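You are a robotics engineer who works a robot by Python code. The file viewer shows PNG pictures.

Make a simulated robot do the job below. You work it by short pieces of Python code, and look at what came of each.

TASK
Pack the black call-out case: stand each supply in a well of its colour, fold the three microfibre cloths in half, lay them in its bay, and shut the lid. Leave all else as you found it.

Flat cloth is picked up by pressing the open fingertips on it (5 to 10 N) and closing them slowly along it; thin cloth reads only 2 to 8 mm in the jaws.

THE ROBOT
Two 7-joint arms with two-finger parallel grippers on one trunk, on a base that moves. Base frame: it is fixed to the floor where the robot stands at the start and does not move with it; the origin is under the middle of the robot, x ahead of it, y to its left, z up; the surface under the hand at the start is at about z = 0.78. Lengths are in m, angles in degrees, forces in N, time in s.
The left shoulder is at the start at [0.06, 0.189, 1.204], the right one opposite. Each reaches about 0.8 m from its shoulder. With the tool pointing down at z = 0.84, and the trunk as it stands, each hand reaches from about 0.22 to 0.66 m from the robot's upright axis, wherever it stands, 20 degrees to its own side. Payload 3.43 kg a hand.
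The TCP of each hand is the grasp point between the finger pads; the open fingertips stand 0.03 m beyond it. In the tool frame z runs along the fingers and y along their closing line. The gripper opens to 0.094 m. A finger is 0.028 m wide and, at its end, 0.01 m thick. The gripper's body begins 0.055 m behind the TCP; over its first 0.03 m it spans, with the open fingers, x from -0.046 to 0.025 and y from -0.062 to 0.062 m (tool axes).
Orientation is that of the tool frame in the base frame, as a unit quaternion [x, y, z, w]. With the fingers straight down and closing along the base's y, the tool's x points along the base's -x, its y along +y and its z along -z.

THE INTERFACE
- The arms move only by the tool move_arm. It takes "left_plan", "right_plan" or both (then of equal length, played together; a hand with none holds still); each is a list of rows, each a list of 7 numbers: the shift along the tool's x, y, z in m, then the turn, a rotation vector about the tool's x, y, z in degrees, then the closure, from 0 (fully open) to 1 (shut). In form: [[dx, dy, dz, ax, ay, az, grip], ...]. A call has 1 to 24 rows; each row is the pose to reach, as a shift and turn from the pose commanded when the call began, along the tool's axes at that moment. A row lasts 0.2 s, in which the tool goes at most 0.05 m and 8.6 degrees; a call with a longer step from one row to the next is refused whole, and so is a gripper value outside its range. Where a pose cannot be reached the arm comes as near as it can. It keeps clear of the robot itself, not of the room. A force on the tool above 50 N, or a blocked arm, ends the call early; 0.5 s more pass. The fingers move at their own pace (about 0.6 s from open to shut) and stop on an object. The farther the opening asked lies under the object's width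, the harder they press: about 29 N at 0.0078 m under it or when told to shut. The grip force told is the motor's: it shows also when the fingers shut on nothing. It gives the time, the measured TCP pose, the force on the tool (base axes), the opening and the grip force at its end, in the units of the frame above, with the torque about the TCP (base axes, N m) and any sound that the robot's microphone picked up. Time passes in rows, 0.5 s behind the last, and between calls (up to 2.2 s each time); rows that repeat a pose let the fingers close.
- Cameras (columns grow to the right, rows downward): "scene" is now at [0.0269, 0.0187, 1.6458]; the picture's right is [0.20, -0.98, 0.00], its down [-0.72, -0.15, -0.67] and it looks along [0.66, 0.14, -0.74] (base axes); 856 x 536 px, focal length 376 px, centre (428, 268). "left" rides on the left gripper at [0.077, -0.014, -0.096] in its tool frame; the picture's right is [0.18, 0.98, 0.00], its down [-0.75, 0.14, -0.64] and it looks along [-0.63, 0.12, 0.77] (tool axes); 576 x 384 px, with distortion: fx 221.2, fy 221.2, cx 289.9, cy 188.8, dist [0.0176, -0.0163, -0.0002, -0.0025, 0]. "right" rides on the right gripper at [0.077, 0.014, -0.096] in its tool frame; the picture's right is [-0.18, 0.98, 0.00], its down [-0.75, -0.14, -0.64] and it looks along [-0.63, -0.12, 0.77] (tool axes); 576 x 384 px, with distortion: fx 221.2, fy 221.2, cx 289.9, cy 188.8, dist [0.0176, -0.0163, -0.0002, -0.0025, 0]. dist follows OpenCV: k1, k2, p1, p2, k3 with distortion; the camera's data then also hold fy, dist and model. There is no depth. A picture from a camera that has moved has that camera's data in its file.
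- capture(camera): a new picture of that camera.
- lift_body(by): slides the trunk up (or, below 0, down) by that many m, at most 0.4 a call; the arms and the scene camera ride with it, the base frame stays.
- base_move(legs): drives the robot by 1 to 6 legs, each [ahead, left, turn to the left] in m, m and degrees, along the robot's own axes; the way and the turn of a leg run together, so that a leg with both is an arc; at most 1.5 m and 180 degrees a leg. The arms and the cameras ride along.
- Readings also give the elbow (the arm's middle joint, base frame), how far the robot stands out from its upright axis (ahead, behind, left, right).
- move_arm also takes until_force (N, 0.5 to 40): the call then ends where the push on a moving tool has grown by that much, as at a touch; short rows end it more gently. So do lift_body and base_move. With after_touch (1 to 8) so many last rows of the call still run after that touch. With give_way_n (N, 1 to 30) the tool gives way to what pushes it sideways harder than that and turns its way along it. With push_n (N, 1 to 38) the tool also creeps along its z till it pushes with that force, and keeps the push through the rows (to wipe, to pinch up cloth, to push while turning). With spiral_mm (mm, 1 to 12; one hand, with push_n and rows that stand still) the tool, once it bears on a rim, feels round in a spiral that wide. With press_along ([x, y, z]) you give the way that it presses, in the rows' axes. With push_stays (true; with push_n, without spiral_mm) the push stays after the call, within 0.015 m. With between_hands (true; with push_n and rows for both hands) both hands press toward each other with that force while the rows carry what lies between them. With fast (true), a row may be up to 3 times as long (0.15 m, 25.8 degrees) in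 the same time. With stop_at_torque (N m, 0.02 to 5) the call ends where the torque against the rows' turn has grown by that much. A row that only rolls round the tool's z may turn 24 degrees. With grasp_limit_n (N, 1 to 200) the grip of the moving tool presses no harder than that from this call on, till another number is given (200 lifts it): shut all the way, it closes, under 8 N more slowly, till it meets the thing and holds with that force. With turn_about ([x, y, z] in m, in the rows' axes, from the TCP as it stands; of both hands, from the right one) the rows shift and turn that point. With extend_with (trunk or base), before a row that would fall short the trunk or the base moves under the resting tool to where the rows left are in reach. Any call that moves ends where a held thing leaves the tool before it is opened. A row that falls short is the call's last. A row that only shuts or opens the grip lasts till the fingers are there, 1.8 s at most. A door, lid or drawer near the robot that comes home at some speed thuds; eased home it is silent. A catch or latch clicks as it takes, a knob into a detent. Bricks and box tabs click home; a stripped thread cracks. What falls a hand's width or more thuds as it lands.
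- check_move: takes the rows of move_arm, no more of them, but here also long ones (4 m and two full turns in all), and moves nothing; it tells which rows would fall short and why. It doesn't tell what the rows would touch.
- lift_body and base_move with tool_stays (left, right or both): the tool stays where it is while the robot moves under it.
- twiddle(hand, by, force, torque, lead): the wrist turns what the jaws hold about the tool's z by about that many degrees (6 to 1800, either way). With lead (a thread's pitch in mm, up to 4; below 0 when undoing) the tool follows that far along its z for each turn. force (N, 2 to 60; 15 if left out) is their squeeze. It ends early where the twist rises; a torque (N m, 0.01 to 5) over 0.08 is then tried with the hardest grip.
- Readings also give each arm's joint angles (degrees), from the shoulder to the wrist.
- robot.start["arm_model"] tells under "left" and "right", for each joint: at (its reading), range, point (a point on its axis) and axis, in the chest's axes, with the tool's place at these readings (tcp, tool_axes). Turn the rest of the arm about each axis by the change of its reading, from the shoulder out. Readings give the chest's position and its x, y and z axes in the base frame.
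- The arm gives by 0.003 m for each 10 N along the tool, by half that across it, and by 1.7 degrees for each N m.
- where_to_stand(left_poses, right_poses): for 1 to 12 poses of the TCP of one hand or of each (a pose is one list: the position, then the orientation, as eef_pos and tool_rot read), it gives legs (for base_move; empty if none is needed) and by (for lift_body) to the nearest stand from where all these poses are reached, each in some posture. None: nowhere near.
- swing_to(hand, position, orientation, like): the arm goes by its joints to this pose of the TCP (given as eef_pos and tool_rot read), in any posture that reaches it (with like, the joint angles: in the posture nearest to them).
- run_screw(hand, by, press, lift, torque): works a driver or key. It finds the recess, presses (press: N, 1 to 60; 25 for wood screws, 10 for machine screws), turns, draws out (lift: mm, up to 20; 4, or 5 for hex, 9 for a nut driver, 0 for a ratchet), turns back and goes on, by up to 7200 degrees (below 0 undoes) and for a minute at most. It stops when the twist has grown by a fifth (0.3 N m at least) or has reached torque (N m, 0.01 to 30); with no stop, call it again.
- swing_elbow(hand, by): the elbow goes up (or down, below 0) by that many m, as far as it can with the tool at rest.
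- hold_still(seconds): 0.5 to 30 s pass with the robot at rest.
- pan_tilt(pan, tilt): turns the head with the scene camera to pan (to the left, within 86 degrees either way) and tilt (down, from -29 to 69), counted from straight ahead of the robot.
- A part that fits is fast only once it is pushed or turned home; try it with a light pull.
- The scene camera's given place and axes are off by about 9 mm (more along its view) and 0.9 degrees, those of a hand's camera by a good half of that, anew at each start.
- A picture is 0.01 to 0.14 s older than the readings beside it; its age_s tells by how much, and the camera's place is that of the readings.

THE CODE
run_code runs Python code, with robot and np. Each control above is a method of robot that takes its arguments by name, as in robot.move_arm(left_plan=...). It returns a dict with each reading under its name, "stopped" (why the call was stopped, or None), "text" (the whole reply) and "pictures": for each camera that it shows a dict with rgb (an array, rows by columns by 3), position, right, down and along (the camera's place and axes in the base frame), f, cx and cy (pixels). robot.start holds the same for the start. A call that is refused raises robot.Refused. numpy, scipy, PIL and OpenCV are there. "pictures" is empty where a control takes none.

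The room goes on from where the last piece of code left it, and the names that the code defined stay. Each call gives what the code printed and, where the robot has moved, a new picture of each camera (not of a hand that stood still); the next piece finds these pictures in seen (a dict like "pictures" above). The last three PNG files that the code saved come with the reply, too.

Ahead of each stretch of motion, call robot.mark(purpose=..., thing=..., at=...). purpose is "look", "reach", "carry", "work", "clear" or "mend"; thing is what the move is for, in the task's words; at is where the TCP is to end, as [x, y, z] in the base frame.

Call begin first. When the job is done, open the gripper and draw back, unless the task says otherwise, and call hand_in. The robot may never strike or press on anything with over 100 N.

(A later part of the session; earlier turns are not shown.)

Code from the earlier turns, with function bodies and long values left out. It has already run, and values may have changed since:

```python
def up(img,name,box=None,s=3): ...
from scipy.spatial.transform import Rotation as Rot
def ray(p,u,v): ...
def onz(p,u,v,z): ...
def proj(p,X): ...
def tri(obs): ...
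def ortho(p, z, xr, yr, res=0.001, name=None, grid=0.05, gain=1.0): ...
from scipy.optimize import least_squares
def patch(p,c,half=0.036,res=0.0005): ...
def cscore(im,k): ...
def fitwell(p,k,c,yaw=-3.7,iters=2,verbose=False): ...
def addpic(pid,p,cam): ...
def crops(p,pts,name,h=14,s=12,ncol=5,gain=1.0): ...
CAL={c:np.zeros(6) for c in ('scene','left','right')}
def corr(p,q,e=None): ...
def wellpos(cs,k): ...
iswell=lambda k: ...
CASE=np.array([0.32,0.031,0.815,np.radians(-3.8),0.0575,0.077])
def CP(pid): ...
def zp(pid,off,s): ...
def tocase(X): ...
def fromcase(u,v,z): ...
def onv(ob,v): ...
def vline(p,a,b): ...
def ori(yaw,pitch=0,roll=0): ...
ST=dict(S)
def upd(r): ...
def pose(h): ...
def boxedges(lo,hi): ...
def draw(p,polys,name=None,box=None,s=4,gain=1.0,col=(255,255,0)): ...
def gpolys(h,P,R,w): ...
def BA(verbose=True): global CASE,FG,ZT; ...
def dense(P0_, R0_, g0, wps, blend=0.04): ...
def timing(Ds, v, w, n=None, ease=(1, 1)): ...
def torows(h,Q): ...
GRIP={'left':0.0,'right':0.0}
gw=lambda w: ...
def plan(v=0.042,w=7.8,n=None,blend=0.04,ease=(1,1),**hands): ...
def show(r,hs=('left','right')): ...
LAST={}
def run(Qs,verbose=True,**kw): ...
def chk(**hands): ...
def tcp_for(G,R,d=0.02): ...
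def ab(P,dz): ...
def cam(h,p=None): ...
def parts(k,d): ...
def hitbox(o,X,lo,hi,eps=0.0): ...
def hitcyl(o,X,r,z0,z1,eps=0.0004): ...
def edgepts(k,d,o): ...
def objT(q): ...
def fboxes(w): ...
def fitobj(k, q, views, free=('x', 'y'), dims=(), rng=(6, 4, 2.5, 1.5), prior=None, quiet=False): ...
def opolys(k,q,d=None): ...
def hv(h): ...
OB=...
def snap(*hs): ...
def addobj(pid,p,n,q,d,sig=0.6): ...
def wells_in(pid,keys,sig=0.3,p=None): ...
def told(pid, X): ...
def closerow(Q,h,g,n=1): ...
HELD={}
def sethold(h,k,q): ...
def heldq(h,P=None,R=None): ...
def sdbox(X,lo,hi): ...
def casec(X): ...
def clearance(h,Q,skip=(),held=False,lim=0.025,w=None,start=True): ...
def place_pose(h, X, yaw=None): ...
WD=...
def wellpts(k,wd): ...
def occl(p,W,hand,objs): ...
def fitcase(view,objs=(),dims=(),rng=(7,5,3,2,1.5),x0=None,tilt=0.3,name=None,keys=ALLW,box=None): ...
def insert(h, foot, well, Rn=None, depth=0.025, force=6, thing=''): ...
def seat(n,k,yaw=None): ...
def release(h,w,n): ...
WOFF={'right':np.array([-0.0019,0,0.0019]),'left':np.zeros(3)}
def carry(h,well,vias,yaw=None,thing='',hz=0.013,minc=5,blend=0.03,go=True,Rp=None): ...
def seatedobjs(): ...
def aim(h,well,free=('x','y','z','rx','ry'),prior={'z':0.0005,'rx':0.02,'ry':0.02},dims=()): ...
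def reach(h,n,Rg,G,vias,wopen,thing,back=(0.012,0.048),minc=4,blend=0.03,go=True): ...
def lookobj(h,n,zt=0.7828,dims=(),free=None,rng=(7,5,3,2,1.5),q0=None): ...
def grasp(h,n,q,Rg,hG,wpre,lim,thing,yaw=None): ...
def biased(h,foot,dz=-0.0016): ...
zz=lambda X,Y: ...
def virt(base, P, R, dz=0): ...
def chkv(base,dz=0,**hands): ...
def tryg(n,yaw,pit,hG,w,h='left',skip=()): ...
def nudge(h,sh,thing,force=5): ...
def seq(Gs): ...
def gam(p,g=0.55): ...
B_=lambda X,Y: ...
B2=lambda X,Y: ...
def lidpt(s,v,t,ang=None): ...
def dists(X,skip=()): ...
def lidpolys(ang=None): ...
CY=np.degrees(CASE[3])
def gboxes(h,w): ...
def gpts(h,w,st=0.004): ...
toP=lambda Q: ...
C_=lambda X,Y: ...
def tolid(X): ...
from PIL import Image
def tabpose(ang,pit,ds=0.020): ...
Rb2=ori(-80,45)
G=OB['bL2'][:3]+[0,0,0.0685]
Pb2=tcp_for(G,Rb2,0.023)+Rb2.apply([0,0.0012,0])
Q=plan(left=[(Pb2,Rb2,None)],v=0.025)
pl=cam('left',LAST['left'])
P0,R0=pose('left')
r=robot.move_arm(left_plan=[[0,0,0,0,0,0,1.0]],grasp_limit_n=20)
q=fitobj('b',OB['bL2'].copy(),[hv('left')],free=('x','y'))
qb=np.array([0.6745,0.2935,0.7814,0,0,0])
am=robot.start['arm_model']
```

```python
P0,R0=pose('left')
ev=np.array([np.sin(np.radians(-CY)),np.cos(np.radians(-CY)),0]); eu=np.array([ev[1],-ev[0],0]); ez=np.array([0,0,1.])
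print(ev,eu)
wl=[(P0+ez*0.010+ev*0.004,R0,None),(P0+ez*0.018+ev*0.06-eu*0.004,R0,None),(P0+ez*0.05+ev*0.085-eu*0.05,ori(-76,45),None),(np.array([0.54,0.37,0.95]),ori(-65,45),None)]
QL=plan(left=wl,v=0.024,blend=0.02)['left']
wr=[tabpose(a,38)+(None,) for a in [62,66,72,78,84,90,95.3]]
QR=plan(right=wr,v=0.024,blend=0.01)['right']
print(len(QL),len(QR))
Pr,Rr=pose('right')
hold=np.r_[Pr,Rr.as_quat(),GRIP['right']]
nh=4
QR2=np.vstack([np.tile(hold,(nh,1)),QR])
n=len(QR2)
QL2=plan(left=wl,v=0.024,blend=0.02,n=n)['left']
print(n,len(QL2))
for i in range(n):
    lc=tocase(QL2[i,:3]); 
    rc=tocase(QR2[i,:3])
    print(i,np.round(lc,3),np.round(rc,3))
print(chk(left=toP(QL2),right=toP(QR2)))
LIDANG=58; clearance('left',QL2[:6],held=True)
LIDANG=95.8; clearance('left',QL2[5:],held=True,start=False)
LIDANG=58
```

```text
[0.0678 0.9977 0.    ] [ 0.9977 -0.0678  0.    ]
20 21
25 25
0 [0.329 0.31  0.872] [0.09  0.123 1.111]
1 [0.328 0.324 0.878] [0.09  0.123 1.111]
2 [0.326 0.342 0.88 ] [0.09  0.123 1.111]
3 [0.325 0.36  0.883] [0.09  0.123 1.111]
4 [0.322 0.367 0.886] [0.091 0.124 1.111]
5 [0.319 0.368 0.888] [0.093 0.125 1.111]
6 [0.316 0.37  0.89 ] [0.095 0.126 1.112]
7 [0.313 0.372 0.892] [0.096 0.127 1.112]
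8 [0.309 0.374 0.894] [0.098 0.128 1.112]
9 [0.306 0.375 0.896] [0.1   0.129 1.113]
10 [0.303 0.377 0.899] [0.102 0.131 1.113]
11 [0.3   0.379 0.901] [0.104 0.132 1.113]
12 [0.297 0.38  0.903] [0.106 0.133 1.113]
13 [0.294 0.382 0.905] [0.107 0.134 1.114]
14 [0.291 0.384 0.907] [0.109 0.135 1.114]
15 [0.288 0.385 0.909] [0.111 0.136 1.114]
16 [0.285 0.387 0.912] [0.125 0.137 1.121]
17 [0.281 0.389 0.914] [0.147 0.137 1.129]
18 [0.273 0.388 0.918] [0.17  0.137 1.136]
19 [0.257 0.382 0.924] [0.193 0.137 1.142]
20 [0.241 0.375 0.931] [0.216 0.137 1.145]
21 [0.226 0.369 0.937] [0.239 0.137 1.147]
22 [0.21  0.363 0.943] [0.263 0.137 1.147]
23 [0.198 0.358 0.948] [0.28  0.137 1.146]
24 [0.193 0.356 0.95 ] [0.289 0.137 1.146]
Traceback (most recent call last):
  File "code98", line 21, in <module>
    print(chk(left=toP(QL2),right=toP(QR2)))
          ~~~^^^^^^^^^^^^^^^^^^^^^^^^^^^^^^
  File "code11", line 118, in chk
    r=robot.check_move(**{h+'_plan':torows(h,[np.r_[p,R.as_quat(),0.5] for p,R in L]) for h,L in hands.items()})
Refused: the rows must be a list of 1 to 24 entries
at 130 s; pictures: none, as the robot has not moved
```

```python
import types
used=set()
for k,v in list(globals().items()):
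    if isinstance(v,types.FunctionType):
        def names(c):
            s=set(c.co_names)
            for x in c.co_consts:
                if isinstance(x,types.CodeType): s|=names(x)
            return s
        for nm in names(v.__code__):
            if nm in globals() and not callable(globals()[nm]) and not isinstance(globals()[nm],types.ModuleType): used.add((nm,k))
from collections import defaultdict
d_=defaultdict(list)
for a,b in used: d_[a].append(b)
for a in sorted(d_): print(a,sorted(d_[a]))
R0=Rot.from_quat([0,1,0,0])
print(ori(-80,45).as_quat(), Rb2.as_quat(), tabpose(58,38)[0], tabpose(58,38)[1].as_quat())
```

```text
ALLW ['fitcase']
CAL ['BA', 'CP', 'cam', 'told']
CASE ['BA', '_d0', 'carry', 'casec', 'dists', 'fitcase', 'fromcase', 'onv', 'seat', 'tocase', 'wellpts', 'wells_in']
CU ['_d0', 'dists', 'lidpolys']
CV ['_d0', 'dists', 'lidpolys']
CY ['tabpose']
DIM ['_d0', 'dists', 'fitobj', 'lookobj', 'occl', 'opolys']
FG ['BA']
FOBS ['BA']
GRIP ['clearance', 'insert', 'plan', 'reach', 'run']
HELD ['aim', 'carry', 'clearance', 'heldq', 'place_pose', 'release', 'sethold']
HINGE ['_d0', 'dists', 'lidpt', 'tolid']
LAST ['cam', 'run', 'snap']
LIDANG ['_d0', 'dists', 'lidpt', 'tolid']
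LL ['dists', 'lidpolys', 'tabpose']
LM ['BA', 'addobj']
LT ['dists', 'lidpolys']
OB ['_d0', 'dists', 'grasp', 'lookobj', 'seat', 'seatedobjs', 'tryg']
OBS ['BA', 'addobj', 'wells_in']
PE ['BA', 'CP', 'told']
PICS ['BA', 'CP', 'addpic', 'told']
PS3 ['B2', 'B_']
R0 ['f', 'ori']
RIMZ ['_d0', 'dists', 'lidpolys']
ROW ['fitcase', 'iswell', 'wellpos', 'wellpts']
ST ['carry', 'clearance', 'hv', 'pose', 'release', 'run', 'upd', 'virt']
TAB ['dists', 'lidpolys']
VR7 ['C_']
WALLU ['dists']
WD ['fitcase']
WOFF ['aim', 'carry']
WSH ['fitwell']
ZT ['BA', '_d0', 'dists', 'lidpolys']
ZTP ['BA']
robot ['carry', 'chk', 'grasp', 'insert', 'nudge', 'reach', 'release', 'run', 'snap']
x ['BA', 'fitcase', 'fitobj', 'fitwell']
[ 0.5939  0.7077 -0.246   0.2932] [ 0.5939  0.7077 -0.246   0.2932] [0.4227 0.1432 1.1107] [ 0.0321  0.945  -0.011   0.3254]
at 130 s; pictures: none, as the robot has not moved
```

```python
Pl,Rl=pose('left')
wl=[(Pl+ez*0.010+ev*0.004,Rl,None),(Pl+ez*0.018+ev*0.06-eu*0.004,Rl,None),(Pl+ez*0.05+ev*0.085-eu*0.05,ori(-76,45),None),(np.array([0.54,0.37,0.95]),ori(-65,45),None)]
wr=[tabpose(a,38)+(None,) for a in [62,66,72,78,84,90,95.3]]
QR=plan(right=wr,v=0.024,blend=0.01)['right']
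Pr,Rr=pose('right')
hold=np.r_[Pr,Rr.as_quat(),GRIP['right']]
nh=4
QR2=np.vstack([np.tile(hold,(nh,1)),QR])
n=len(QR2)
QL2=plan(left=wl,v=0.024,blend=0.02,n=n)['left']
print(n,len(QL2))
for i in range(n):
    print(i,np.round(tocase(QL2[i,:3]),3),np.round(tocase(QR2[i,:3]),3))
print(chk(left=toP(QL2),right=toP(QR2)))
LIDANG=58; clearance('left',QL2[:6],held=True)
LIDANG=95.8; clearance('left',QL2[5:],held=True,start=False)
LIDANG=58
```

```text
15 15
0 [0.329 0.31  0.872] [0.09  0.123 1.111]
1 [0.328 0.322 0.877] [0.09  0.123 1.111]
2 [0.327 0.338 0.88 ] [0.09  0.123 1.111]
3 [0.325 0.355 0.882] [0.09  0.123 1.111]
4 [0.318 0.368 0.888] [0.099 0.122 1.115]
5 [0.306 0.375 0.896] [0.116 0.122 1.124]
6 [0.294 0.382 0.905] [0.135 0.121 1.132]
7 [0.281 0.388 0.914] [0.156 0.121 1.14 ]
8 [0.266 0.385 0.921] [0.177 0.122 1.145]
9 [0.252 0.379 0.926] [0.198 0.122 1.15 ]
10 [0.237 0.374 0.932] [0.22  0.122 1.153]
11 [0.223 0.368 0.938] [0.241 0.122 1.154]
12 [0.208 0.362 0.944] [0.263 0.122 1.154]
13 [0.198 0.358 0.948] [0.279 0.121 1.153]
14 [0.193 0.356 0.95 ] [0.287 0.121 1.152]
every row is in reach
clear mm (row): {'lid': (9, 0.0), 'wall': (8, 0.0), 'held-lid': (17, 1.75)}
clear mm (row): {}
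at 130 s; pictures: scene
```

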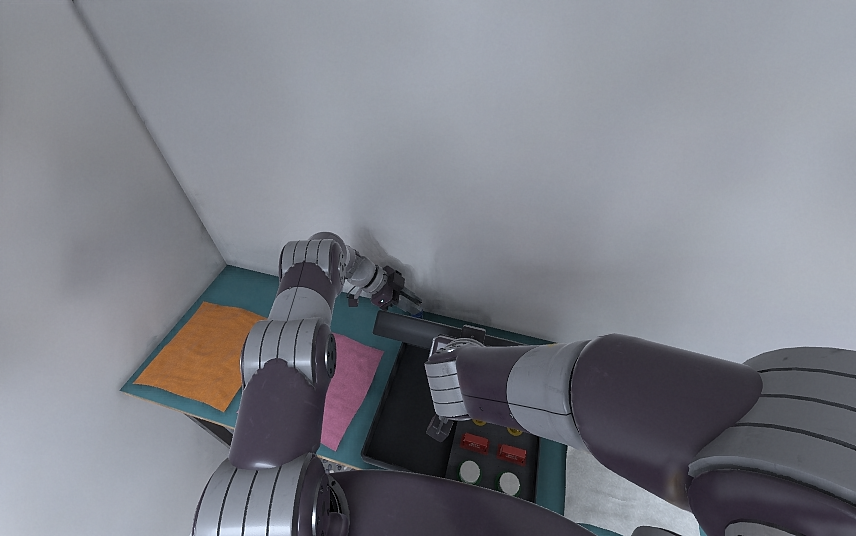

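```python
robot.mark(purpose='carry',thing='blue supply (screen cleaner bottle)',at=QL2[-1,:3].tolist())
r=run({'left':QL2,'right':QR2})
LIDANG=95.8
```

```text
t 133.5 stopped: None
left [0.5389, 0.3695, 0.9498] [0.498, 0.779, -0.205, 0.321] F [0.3, -0.1, 0.3] w 0.0166 gf 18.3 q [29.2, 46.2, 18.9, 100.6, -108.0, -47.5, 19.3]
right [0.6183, 0.1307, 1.153] [0.032, 0.945, -0.009, 0.325] F [0.1, 7.9, 2.9] w 0.0799 gf 11.6 q [-30.1, 10.0, 31.6, 87.1, -49.5, 26.7, 74.4]
  > left joints allow a turn about the tool's z of: [200.0, -150.0]
  > right joints allow a turn about the tool's z of: [100.0, -250.0]
  err mm [-1.1 -0.5 -0.2] deg [ 0.21  0.08 -0.17] chest z 1.2054
  err mm [0.2 0.8 0.7] deg [0.22 0.03 0.08] chest z 1.2054
at 134 s; pictures: scene, right, left
```

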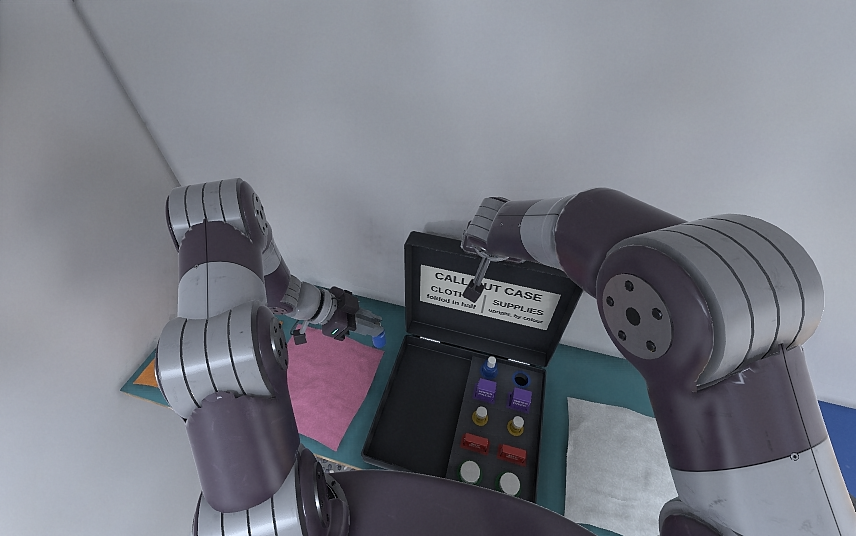

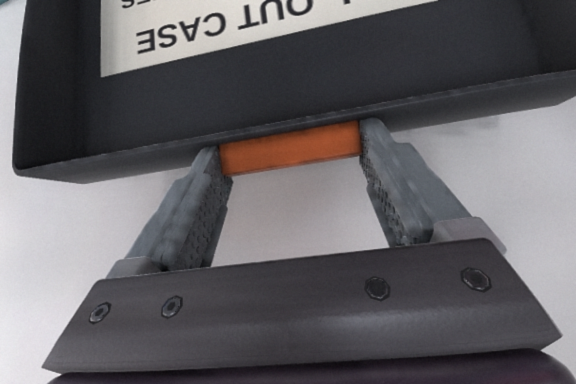

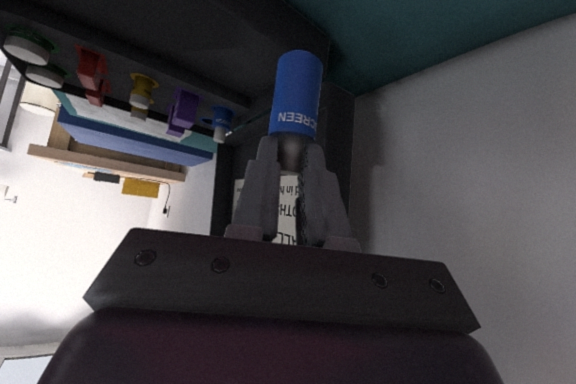

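```python
AM=robot.start['arm_model']
def fk(h,q):
    m=AM[h]; Rr_=Rot.identity(); t=np.zeros(3); pts=[]
    for i in range(7):
        p=np.array(m['point'][i]); a=np.array(m['axis'][i]); a/=np.linalg.norm(a)
        pts.append(Rr_.apply(p)+t)
        Ri=Rot.from_rotvec(a*np.radians(q[i]-m['at'][i]))
        t=t+Rr_.apply(p-Ri.apply(p)); Rr_=Rr_*Ri
    return Rr_.apply(m['tcp'])+t, Rr_*Rot.from_matrix(np.array(m['tool_axes']).T), np.array(pts)
ch=np.array(ST['chest position']) if 'chest position' in ST else None
print([k for k in ST.keys()])
for h in ['left','right']:
    p,R_,pts=fk(h,ST[h+'_joint angles'])
    print(p+ch, pose(h)[0], np.degrees((R_.inv()*pose(h)[1]).magnitude()))
def ik(h,base,cz,P,R,q0):
    Rb=Rot.from_euler('z',base[2],degrees=True)
    p=Rb.inv().apply(np.array(P)-[base[0],base[1],cz])-[0.004,0.0025,0]; Rr_=Rb.inv()*R
    rg=np.array(AM[h]['range']); mid=rg.mean(1); half=(rg[:,1]-rg[:,0])/2
    def f_(q):
        a,b,_=fk(h,q)
        return np.r_[(a-p)*1000,np.degrees((b*Rr_.inv()).as_rotvec())*3,0.3*((q-mid)/half)**5]
    s=least_squares(f_,np.clip(q0,rg[:,0]+1,rg[:,1]-1),bounds=(rg[:,0],rg[:,1]))
    return s.x, np.linalg.norm(s.fun[:3]), np.linalg.norm(s.fun[3:6])/3, np.min(np.minimum(s.x-rg[:,0],rg[:,1]-s.x))
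def W(u,v,z): return np.array(fromcase(np.array([u,v,z])) if fromcase.__code__.co_argcount==1 else fromcase(u,v,z))
print(W(0.1,0.2,0.8))
qn=np.array([0,10,20,100,0,45,0.])
def test(base,cz,L):
    for nm,h,P,R in L:
        q,e,er,mg=ik(h,base,cz,P,R,qn)
        print('  ',nm,h,np.round(q),'err %.1f %.1f margin %.0f'%(e,er,mg))
white=lambda z:[('white',"left",W(0.104,-0.145,z),ori(CY-90)),('white',"right",W(0.104,-0.335,z),ori(CY-90))]
bay=lambda v,z:[('bay',"left",W(0.018,v,z),ori(CY)),('bay',"right",W(0.208,v,z),ori(CY))]
for base in [(0.05,0.03,-35)]:
    print(base); test(base,1.205,white(0.812)+white(1.0))
for base in [(0.05,0.03,45),(0.05,0.03,35)]:
    print(base); test(base,1.205,bay(0.15,0.82)+bay(0.27,0.82)+bay(0.2,1.0))
```

```text
['stopped', 'text', 'time_s', 'left_eef_pos', 'left_tool_rot', 'left_wrist_force', 'left_ft_torque', 'left_grip_width', 'left_grasp_force', 'left_joint angles', 'left_elbow', 'right_eef_pos', 'right_tool_rot', 'right_wrist_force', 'right_ft_torque', 'right_grip_width', 'right_grasp_force', 'right_joint angles', 'right_elbow', 'trunk travel left (down, up)', 'robot x, y, heading', 'stands out', 'chest position', 'chest axes', 'head pan, tilt', 'pictures', 'arm_model', "right joints allow a turn about the tool's z of", 'stopped in row 5 (right hand)', 'left_mean force', 'right_mean force', 'stopped in row 3 (right hand)', "left joints allow a turn about the tool's z of", 'stopped in row 3 (left hand)', 'stopped in row 5 (left hand)']
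[0.539  0.3692 0.9522] [0.5389 0.3695 0.9498] 0.2657994815069042
[0.6176 0.1287 1.1549] [0.6183 0.1307 1.153 ] 0.30861881697854365
[0.4371 0.2209 0.8   ]
(0.05, 0.03, -35)
   white left [-18.  57.  22.  98.   1.   3. -42.] err 0.0 0.0 margin 48
   white right [-14.  70.   8.  82.  -0.  20.  73.] err 0.0 0.0 margin 34
   white left [-18.  27.  16. 114.   0.  23. -41.] err 0.0 0.0 margin 32
   white right [-14.  45.   1.  98.  -0.  36.  73.] err 0.0 0.0 margin 19
(0.05, 0.03, 45)
   bay left [-50.  64.  12.  93.   0.  12.   1.] err 0.0 0.0 margin 38
   bay right [10. 63. 13. 95. -0. 10. 39.] err 0.0 0.0 margin 39
   bay left [-33.  65.  10.  90.   0.  15. -16.] err 0.0 0.0 margin 36
   bay right [-2. 74.  4. 75. -0. 27. 50.] err 0.0 0.0 margin 28
   bay left [-43.  39.   4. 108.   0.  30.  -6.] err 0.0 0.0 margin 25
   bay right [  5.  42.   2. 103.  -0.  33.  44.] err 0.0 0.0 margin 22
(0.05, 0.03, 35)
   bay left [-42.  60.  16.  98.   0.   6.   3.] err 0.0 0.0 margin 42
   bay right [-2. 66. 10. 88. -0. 16. 41.] err 0.0 0.0 margin 36
   bay left [-24.  62.  14.  96.   0.   8. -15.] err 0.0 0.0 margin 40
   bay right [-12.  80.   0.  64.  -0.  35.  51.] err 0.0 0.0 margin 20
   bay left [-34.  32.  10. 113.   0.  25.  -5.] err 0.0 0.0 margin 30
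   bay right [-7. 47.  0. 95. -0. 38. 46.] err 0.0 0.0 margin 17
at 134 s; pictures: none, as the robot has not moved
```

```python
test((0.089,0.125,0.3),1.205,white(0.812)+white(1.0))
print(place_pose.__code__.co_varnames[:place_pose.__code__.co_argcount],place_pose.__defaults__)
print(HELD['left'])
snap('left')
qh=fitobj('b',heldq('left')[1] if isinstance(heldq('left'),tuple) else heldq('left'),[hv('left')],free=('x','y','rx','ry'),prior={'rx':0.02,'ry':0.02})
print(heldq('left'),qh)
out=carry('left','bR',[],Rp=ori(-45,45),go=False)
print(type(out)); print(out)
```

```text
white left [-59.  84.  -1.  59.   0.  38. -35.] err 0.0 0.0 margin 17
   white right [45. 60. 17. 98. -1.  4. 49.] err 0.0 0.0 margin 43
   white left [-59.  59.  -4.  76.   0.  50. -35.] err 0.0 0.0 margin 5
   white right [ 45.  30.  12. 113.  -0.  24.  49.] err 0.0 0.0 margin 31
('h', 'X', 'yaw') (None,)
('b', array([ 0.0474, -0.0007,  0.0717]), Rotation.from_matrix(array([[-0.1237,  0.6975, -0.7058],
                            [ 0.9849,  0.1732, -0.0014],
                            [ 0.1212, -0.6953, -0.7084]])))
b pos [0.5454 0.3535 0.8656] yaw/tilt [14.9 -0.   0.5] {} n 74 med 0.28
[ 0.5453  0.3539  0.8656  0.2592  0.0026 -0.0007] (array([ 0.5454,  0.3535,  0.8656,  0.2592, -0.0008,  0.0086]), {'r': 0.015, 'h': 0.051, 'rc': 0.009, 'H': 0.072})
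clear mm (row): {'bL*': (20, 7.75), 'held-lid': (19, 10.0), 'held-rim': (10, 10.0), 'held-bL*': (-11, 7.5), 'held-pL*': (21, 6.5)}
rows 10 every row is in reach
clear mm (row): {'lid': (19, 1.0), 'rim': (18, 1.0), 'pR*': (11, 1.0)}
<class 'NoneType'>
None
at 134 s; pictures: scene
```

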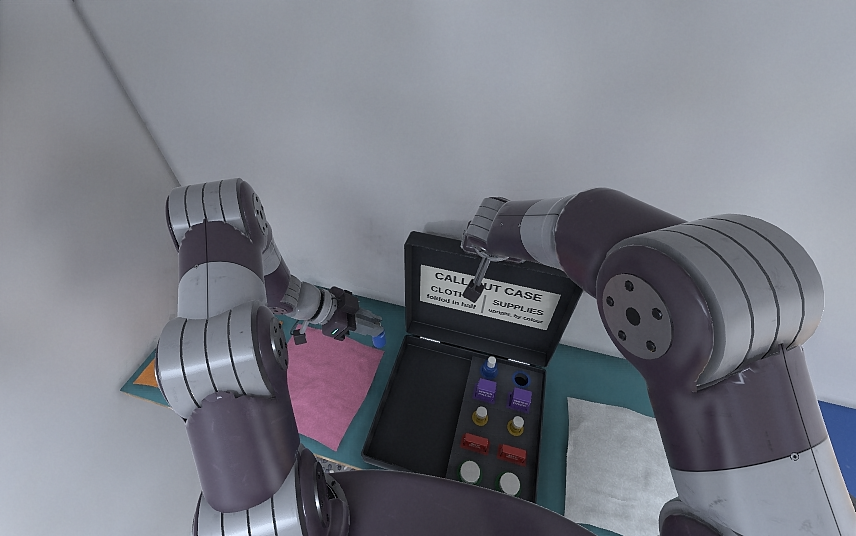

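```python
sethold('left','b',qh[0])
def footpose(h,foot,R): return np.array(foot)-R.apply(HELD[h][1]),R
wb=np.r_[wellpos(CASE,'bR')[:2],0.8066]+WOFF['left']
wl=[footpose('left',W(0.205,0.16,0.884),ori(-53,45))+(None,),
    footpose('left',wb+[-0.006,0.004,0.078],ori(-45,45))+(None,),
    footpose('left',wb+[0,0,0.013],ori(-45,45))+(None,)]
Pr,Rr=pose('right')
PwR=W(0.104,-0.335,0.93)
wr=[(Pr+Rr.apply([0,0,-0.045]),Rr,0.0),(np.array([0.50,-0.05,1.15]),ori(-35,22),0.0),(PwR+[0.01,0.04,0.08],ori(CY-80,0),gw(0.05)),(PwR,ori(CY-90),gw(0.05))]
GRIP['right']=0.0
QR=plan(right=wr,v=0.046)['right']
QR=np.vstack([np.r_[Pr,Rr.as_quat(),0.0],QR])
print(len(QR))
n=len(QR)
nh=3
Pl,Rl=pose('left')
QL=plan(left=wl,v=0.04,blend=0.03,n=n-nh)['left']
QL=np.vstack([np.tile(np.r_[Pl,Rl.as_quat(),GRIP['left']],(nh,1)),QL])
print(len(QL))
for i in range(n): print(i,np.round(tocase(QL[i,:3]),3),np.round(tocase(QR[i,:3]),3),round(QR[i,7],2))
clearance('left',QL,held=True); clearance('right',QR)
print(chk(left=toP(QL),right=toP(QR)))
```

```text
17
17
0 [0.192 0.355 0.95 ] [0.287 0.122 1.153] 0.0
1 [0.192 0.355 0.95 ] [0.274 0.122 1.169] 0.0
2 [0.192 0.355 0.95 ] [0.251 0.102 1.184] 0.0
3 [0.192 0.341 0.951] [0.234 0.062 1.176] 0.0
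4 [0.192 0.313 0.954] [0.217 0.021 1.168] 0.0
5 [0.193 0.281 0.957] [ 0.201 -0.019  1.16 ] 0.0
6 [0.193 0.249 0.961] [ 0.184 -0.06   1.15 ] 0.01
7 [0.193 0.216 0.964] [ 0.173 -0.094  1.133] 0.06
8 [0.194 0.184 0.967] [ 0.163 -0.127  1.113] 0.12
9 [0.196 0.152 0.968] [ 0.153 -0.159  1.093] 0.19
10 [0.2   0.12  0.968] [ 0.143 -0.192  1.073] 0.26
11 [0.203 0.087 0.968] [ 0.133 -0.224  1.053] 0.32
12 [0.207 0.055 0.969] [ 0.123 -0.257  1.033] 0.39
13 [0.21  0.023 0.967] [ 0.113 -0.289  1.011] 0.45
14 [0.214 0.012 0.939] [ 0.108 -0.313  0.974] 0.47
15 [0.216 0.011 0.915] [ 0.105 -0.328  0.944] 0.47
16 [0.217 0.01  0.904] [ 0.104 -0.335  0.93 ] 0.47
clear mm (row): {'held-lid': (19, 16.75), 'held-rim': (10, 17.0), 'held-bL*': (24, 11.75)}
clear mm (row): {'lid': (5, 0.0), 'tab': (6, 0.0)}
every row is in reach
at 134 s; pictures: scene
```

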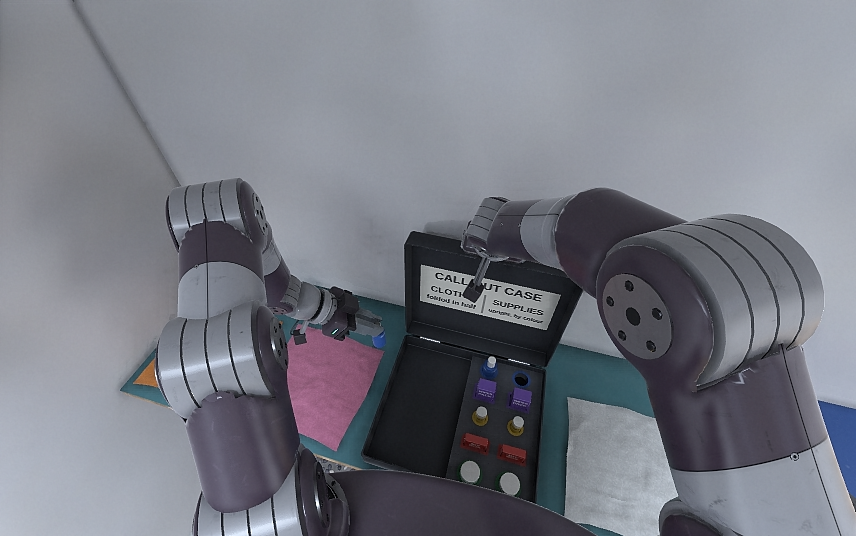

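```python
GRIP['right']=1.0
robot.mark(purpose='carry',thing='blue supply (screen cleaner bottle)',at=QL[-1,:3].tolist())
r=run({'left':QL,'right':QR})
qh_,q0_,WF=aim('left','bR')
print(qh_,q0_,WF)
```

```text
t 138.7 stopped: None
left [0.5436, 0.0231, 0.9057] [0.354, 0.853, -0.147, 0.354] F [0.2, 0.0, 0.1] w 0.0166 gf 18.3 q [-33.2, 44.8, 34.2, 93.5, -13.8, -37.9, 2.5]
right [0.4025, -0.3166, 0.9326] [0.732, 0.681, -0.004, 0.002] F [0.2, -0.3, 0.2] w 0.0499 gf 0.1 q [45.3, 29.9, 33.0, 98.9, -1.2, 17.9, 50.1]
  > left joints allow a turn about the tool's z of: [170.0, -170.0]
  > right joints allow a turn about the tool's z of: [120.0, -220.0]
  err mm [ 2.2 -0.5  1.9] deg [-0.06 -0.05 -0.08] chest z 1.2054
  err mm [-2.3 -3.5  2.6] deg [-0.48  0.18 -0.25] chest z 1.2054
b pos [0.5546 0.0113 0.8229] yaw/tilt [34.9 -0.9 -0.8] {} n 83 med 0.27
  carried [0.5555 0.0099 0.8216] [34.9 -0.4  0.3]
case offset mm [-0.1 -2.5  1.5] deg [-0.   -0.    0.26] n 31 med 0.08 {}
well [0.5532 0.0101 0.808 ] yaw -3.624362222532193 foot-well mm [ 1.4  1.2 14.9] [ 2.3 -0.2 13.5]
[ 0.5546  0.0113  0.8229  0.6099 -0.0159 -0.014 ] [ 0.5555  0.0099  0.8216  0.6099 -0.0077  0.0044] {'gR': array([0.3236, 0.0247, 0.808 ]), 'gL': array([0.3285, 0.102 , 0.808 ]), 'rR': array([0.381, 0.021, 0.808]), 'rL': array([0.3859, 0.0983, 0.808 ]), 'yR': array([0.4384, 0.0174, 0.808 ]), 'yL': array([0.4433, 0.0947, 0.808 ]), 'pR': array([0.4958, 0.0138, 0.808 ]), 'pL': array([0.5007, 0.091 , 0.808 ]), 'bR': array([0.5532, 0.0101, 0.808 ]), 'bL': array([0.5581, 0.0874, 0.808 ]), 'yaw': np.float64(-0.06325705406808618), 'x': array([-0.0001, -0.0025,  0.0015, -0.    , -0.    ,  0.0046])}
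at 139 s; pictures: scene, right, left, a.png
```

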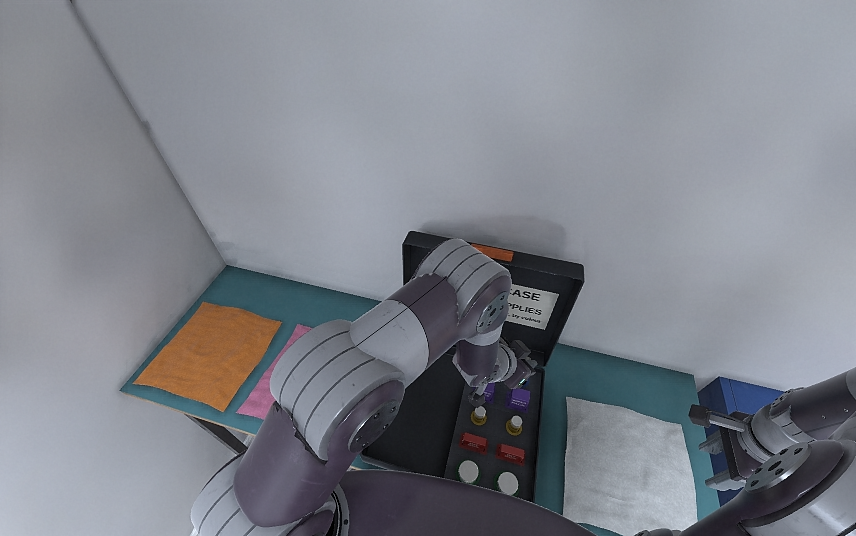

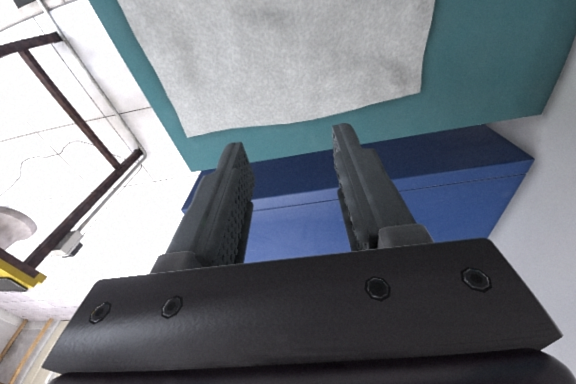

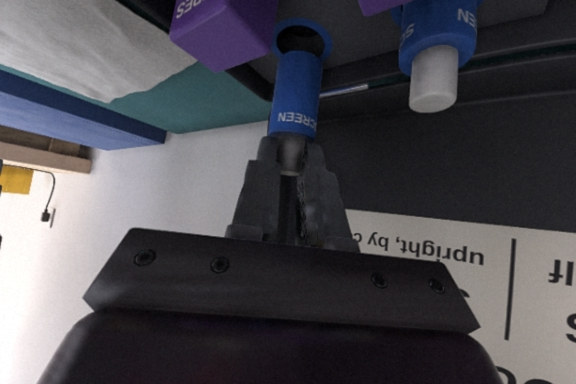

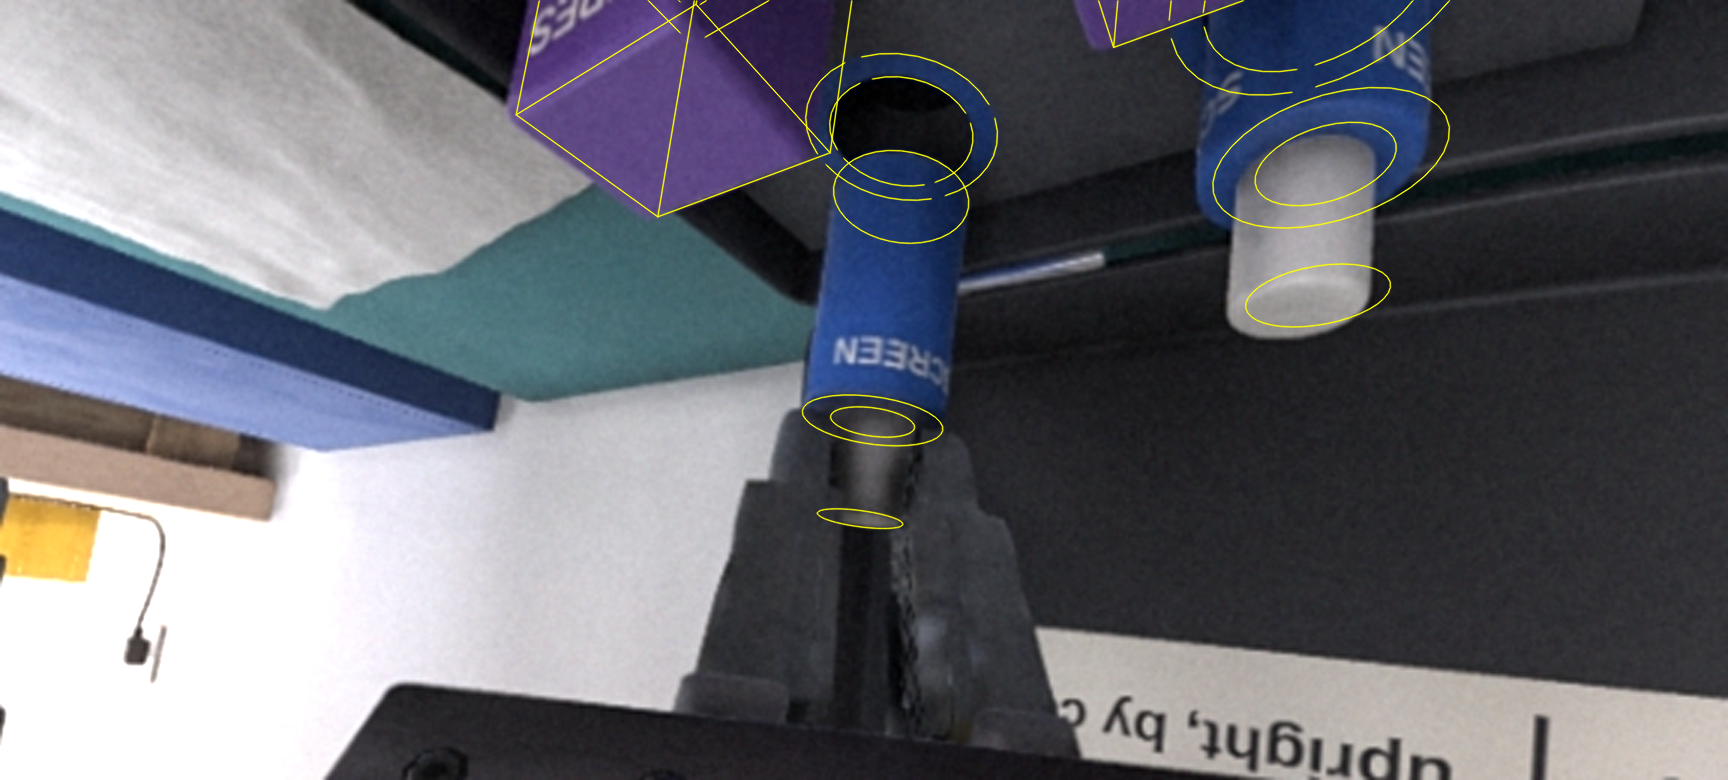

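```python
qh_,q0_,WF=aim('left','bR')
print(pose('left')[0], HELD['left'][1], WD)
pl=cam('left',LAST['left'])
print(pl['position'], qh_[:3]-pl['position'])
for dz in [0,-0.0008,-0.0016,-0.0025]:
    print(dz, biased('left',qh_[:3],dz)-WF['bR'])
qf=fitobj('b',qh_.copy(),[hv('left')],free=('x','y','z','rx','ry'),prior={'rx':0.03,'ry':0.03})
```

```text
b pos [0.5544 0.0113 0.8229] yaw/tilt [34.9 -1.1 -0.7] {} n 81 med 0.28
  carried [0.5555 0.0099 0.8216] [34.9 -0.4  0.3]
case offset mm [-0.2 -2.4  1.5] deg [-0.   -0.    0.18] n 31 med 0.05 {}
well [0.5531 0.0102 0.8081] yaw -3.703311647701845 foot-well mm [ 1.3  1.1 14.8] [ 2.4 -0.3 13.5]
[0.5436 0.0231 0.9057] [ 0.0471 -0.0008  0.072 ] {'g': [0.02, 0.02, 0.0053], 'r': [0.009, 0.024, 0.0053], 'y': [0.012, 0.012, 0.0053], 'p': [0.0141, 0.0201, 0.0053], 'b': [0.016, 0.016, 0.0053]}
[0.4478 0.1003 0.9182] [ 0.1066 -0.089  -0.0952]
0 [0.0013 0.0011 0.0148]
-0.0008 [0.0022 0.0004 0.014 ]
-0.0016 [ 0.0031 -0.0004  0.0132]
-0.0025 [ 0.0041 -0.0012  0.0123]
b pos [0.5545 0.0113 0.823 ] yaw/tilt [34.9 -1.2 -0.9] {} n 80 med 0.26
at 139 s; pictures: a.png
```

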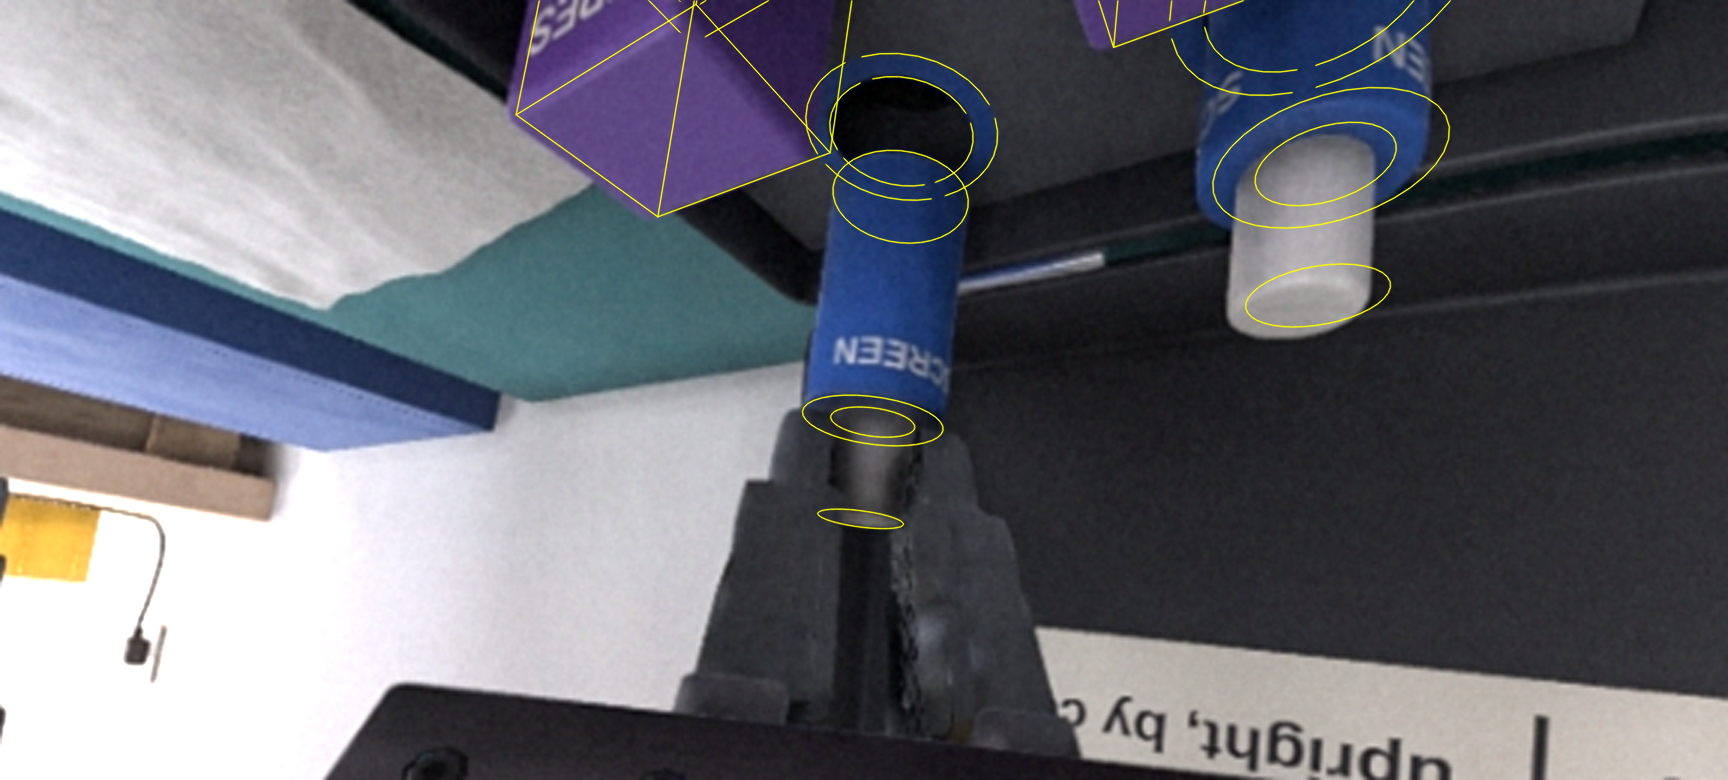

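```python
foot=biased('left',qh_[:3],-0.0018)
r=insert('left',foot,WF['bR'],force=5,thing='blue supply (screen cleaner bottle)')
snap('left')
pl=cam('left',LAST['left'])
draw(pl,[],'a.png',(220,10,380,190),6,1.6)
```

```text
t 140.9 stopped: stopped in row 5 (left hand): the force on the tool changed by as much as was asked; the commanded pose now lies on the row's line, as far along as the tool got
left [0.5403, 0.0236, 0.8737] [0.353, 0.853, -0.147, 0.355] F [0.4, -0.2, 0.6] w 0.0168 gf 19.0 q [-33.4, 50.1, 35.3, 89.5, -12.8, -40.4, 1.5]
  > left joints allow a turn about the tool's z of: [170.0, -170.0]
  > stopped in row 5 (left hand): the force on the tool changed by as much as was asked; the commanded pose now lies on the row's line, as far along as the tool got
  err mm [-0.  -0.1  6. ] deg [-0.08 -0.08  0.11] chest z 1.2054
depth in well mm 19.0
at 141 s; pictures: scene, left, a.png
```

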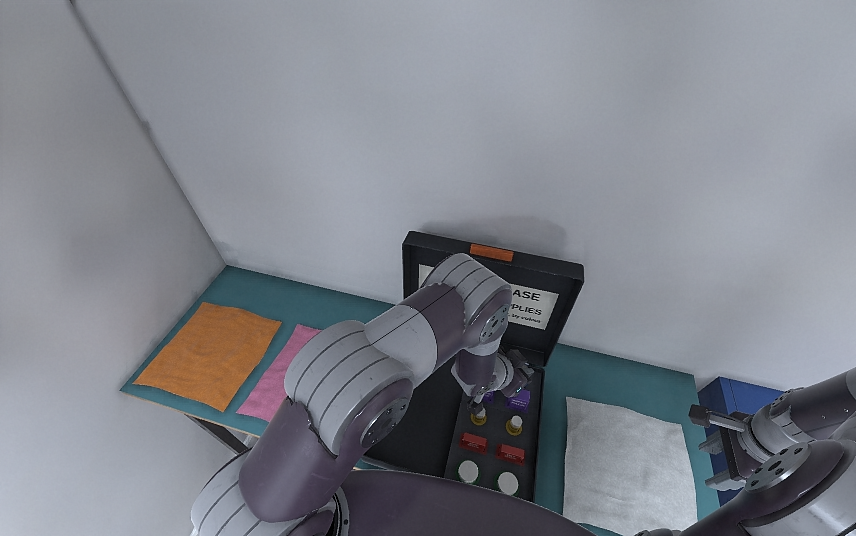

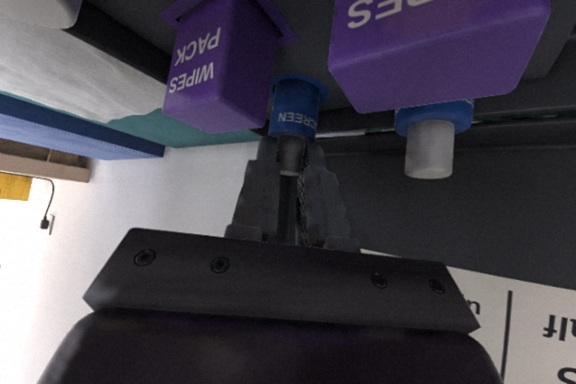

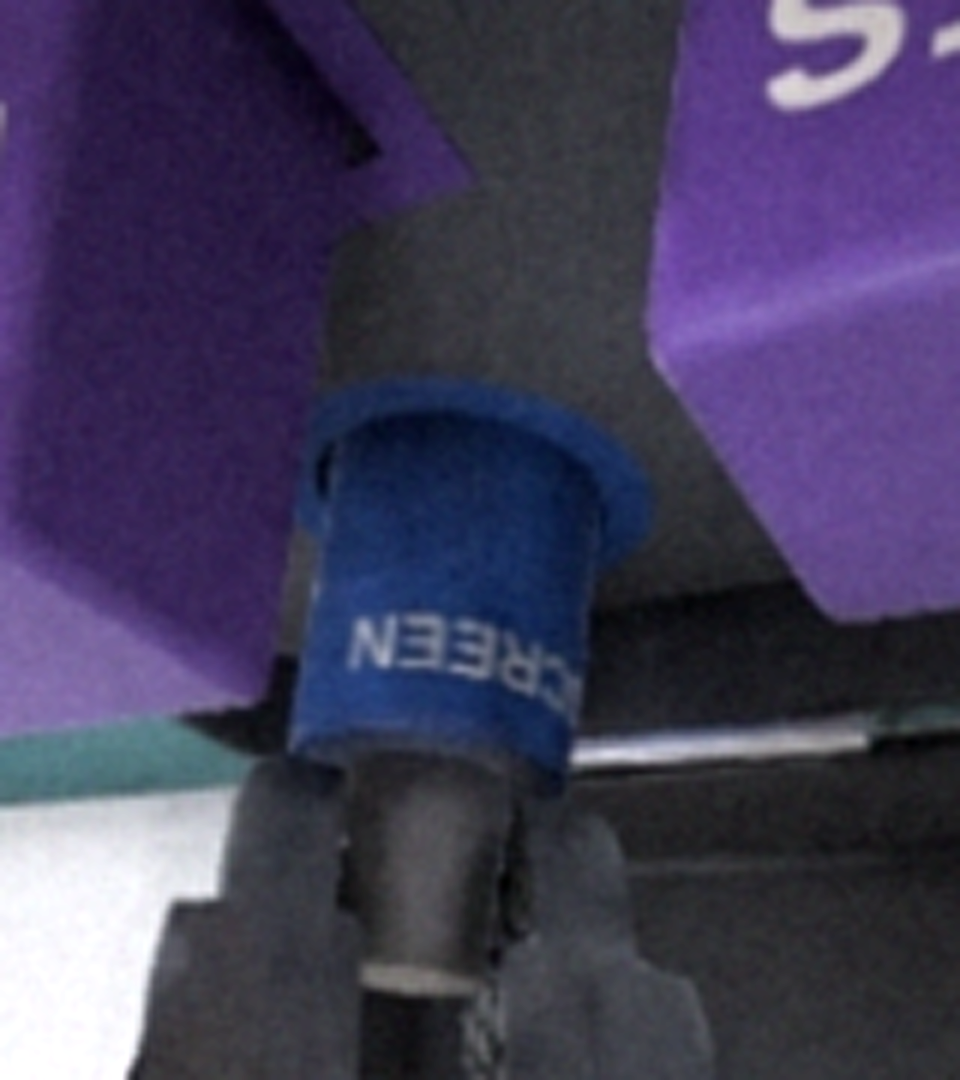

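```python
snap('scene','right')
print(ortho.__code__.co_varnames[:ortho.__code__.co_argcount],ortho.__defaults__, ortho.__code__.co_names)
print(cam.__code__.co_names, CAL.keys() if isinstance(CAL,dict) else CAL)
import cv2
def caseortho(p,z,ur,vr,res=0.001,name=None,g=1.0,grid=0.05):
    us=np.arange(ur[1],ur[0],-res); vs=np.arange(vr[1],vr[0],-res)
    U,V=np.meshgrid(us,vs,indexing='ij')
    o=W(0,0,z)
    X=o+U[...,None]*eu+V[...,None]*ev
    px=proj(p,X.reshape(-1,3)).reshape(U.shape+(2,)).astype(np.float32)
    infront=((X-p['position'])@np.array(p['along']))>0.02
    im=cv2.remap(np.ascontiguousarray(p['rgb']),px[...,0],px[...,1],cv2.INTER_CUBIC)
    im[~infront]=0
    raw=im.copy()
    if g!=1: im=(255*(im/255.)**g).astype(np.uint8)
    if name:
        for u in np.arange(np.ceil(ur[0]/grid)*grid,ur[1],grid):
            y=int(round((ur[1]-u)/res)); im[max(y,0):y+1,::4]=(255,255,0); cv2.putText(im,'%.2f'%u,(2,y-2),0,0.4,(255,255,0))
        for v in np.arange(np.ceil(vr[0]/grid)*grid,vr[1],grid):
            x_=int(round((vr[1]-v)/res)); im[::4,max(x_,0):x_+1]=(255,255,0); cv2.putText(im,'%.2f'%v,(x_+2,12),0,0.4,(255,255,0))
        Image.fromarray(im).save(name)
    return raw
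ps=cam('scene',LAST['scene']); pr=cam('right',LAST['right'])
a=caseortho(ps,0.7825,(-0.08,0.30),(-0.45,-0.03),0.0005,'a.png')
b=caseortho(pr,0.7825,(-0.08,0.30),(-0.45,-0.03),0.0005,'b.png')
```

```text
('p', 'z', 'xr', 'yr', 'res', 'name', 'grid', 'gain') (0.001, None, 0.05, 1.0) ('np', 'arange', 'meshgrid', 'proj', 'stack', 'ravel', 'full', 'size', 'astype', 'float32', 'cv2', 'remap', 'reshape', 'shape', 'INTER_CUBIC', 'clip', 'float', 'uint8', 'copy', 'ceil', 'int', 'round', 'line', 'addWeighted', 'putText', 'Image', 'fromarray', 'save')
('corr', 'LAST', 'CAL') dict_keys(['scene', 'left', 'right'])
at 141 s; pictures: a.png, b.png
```

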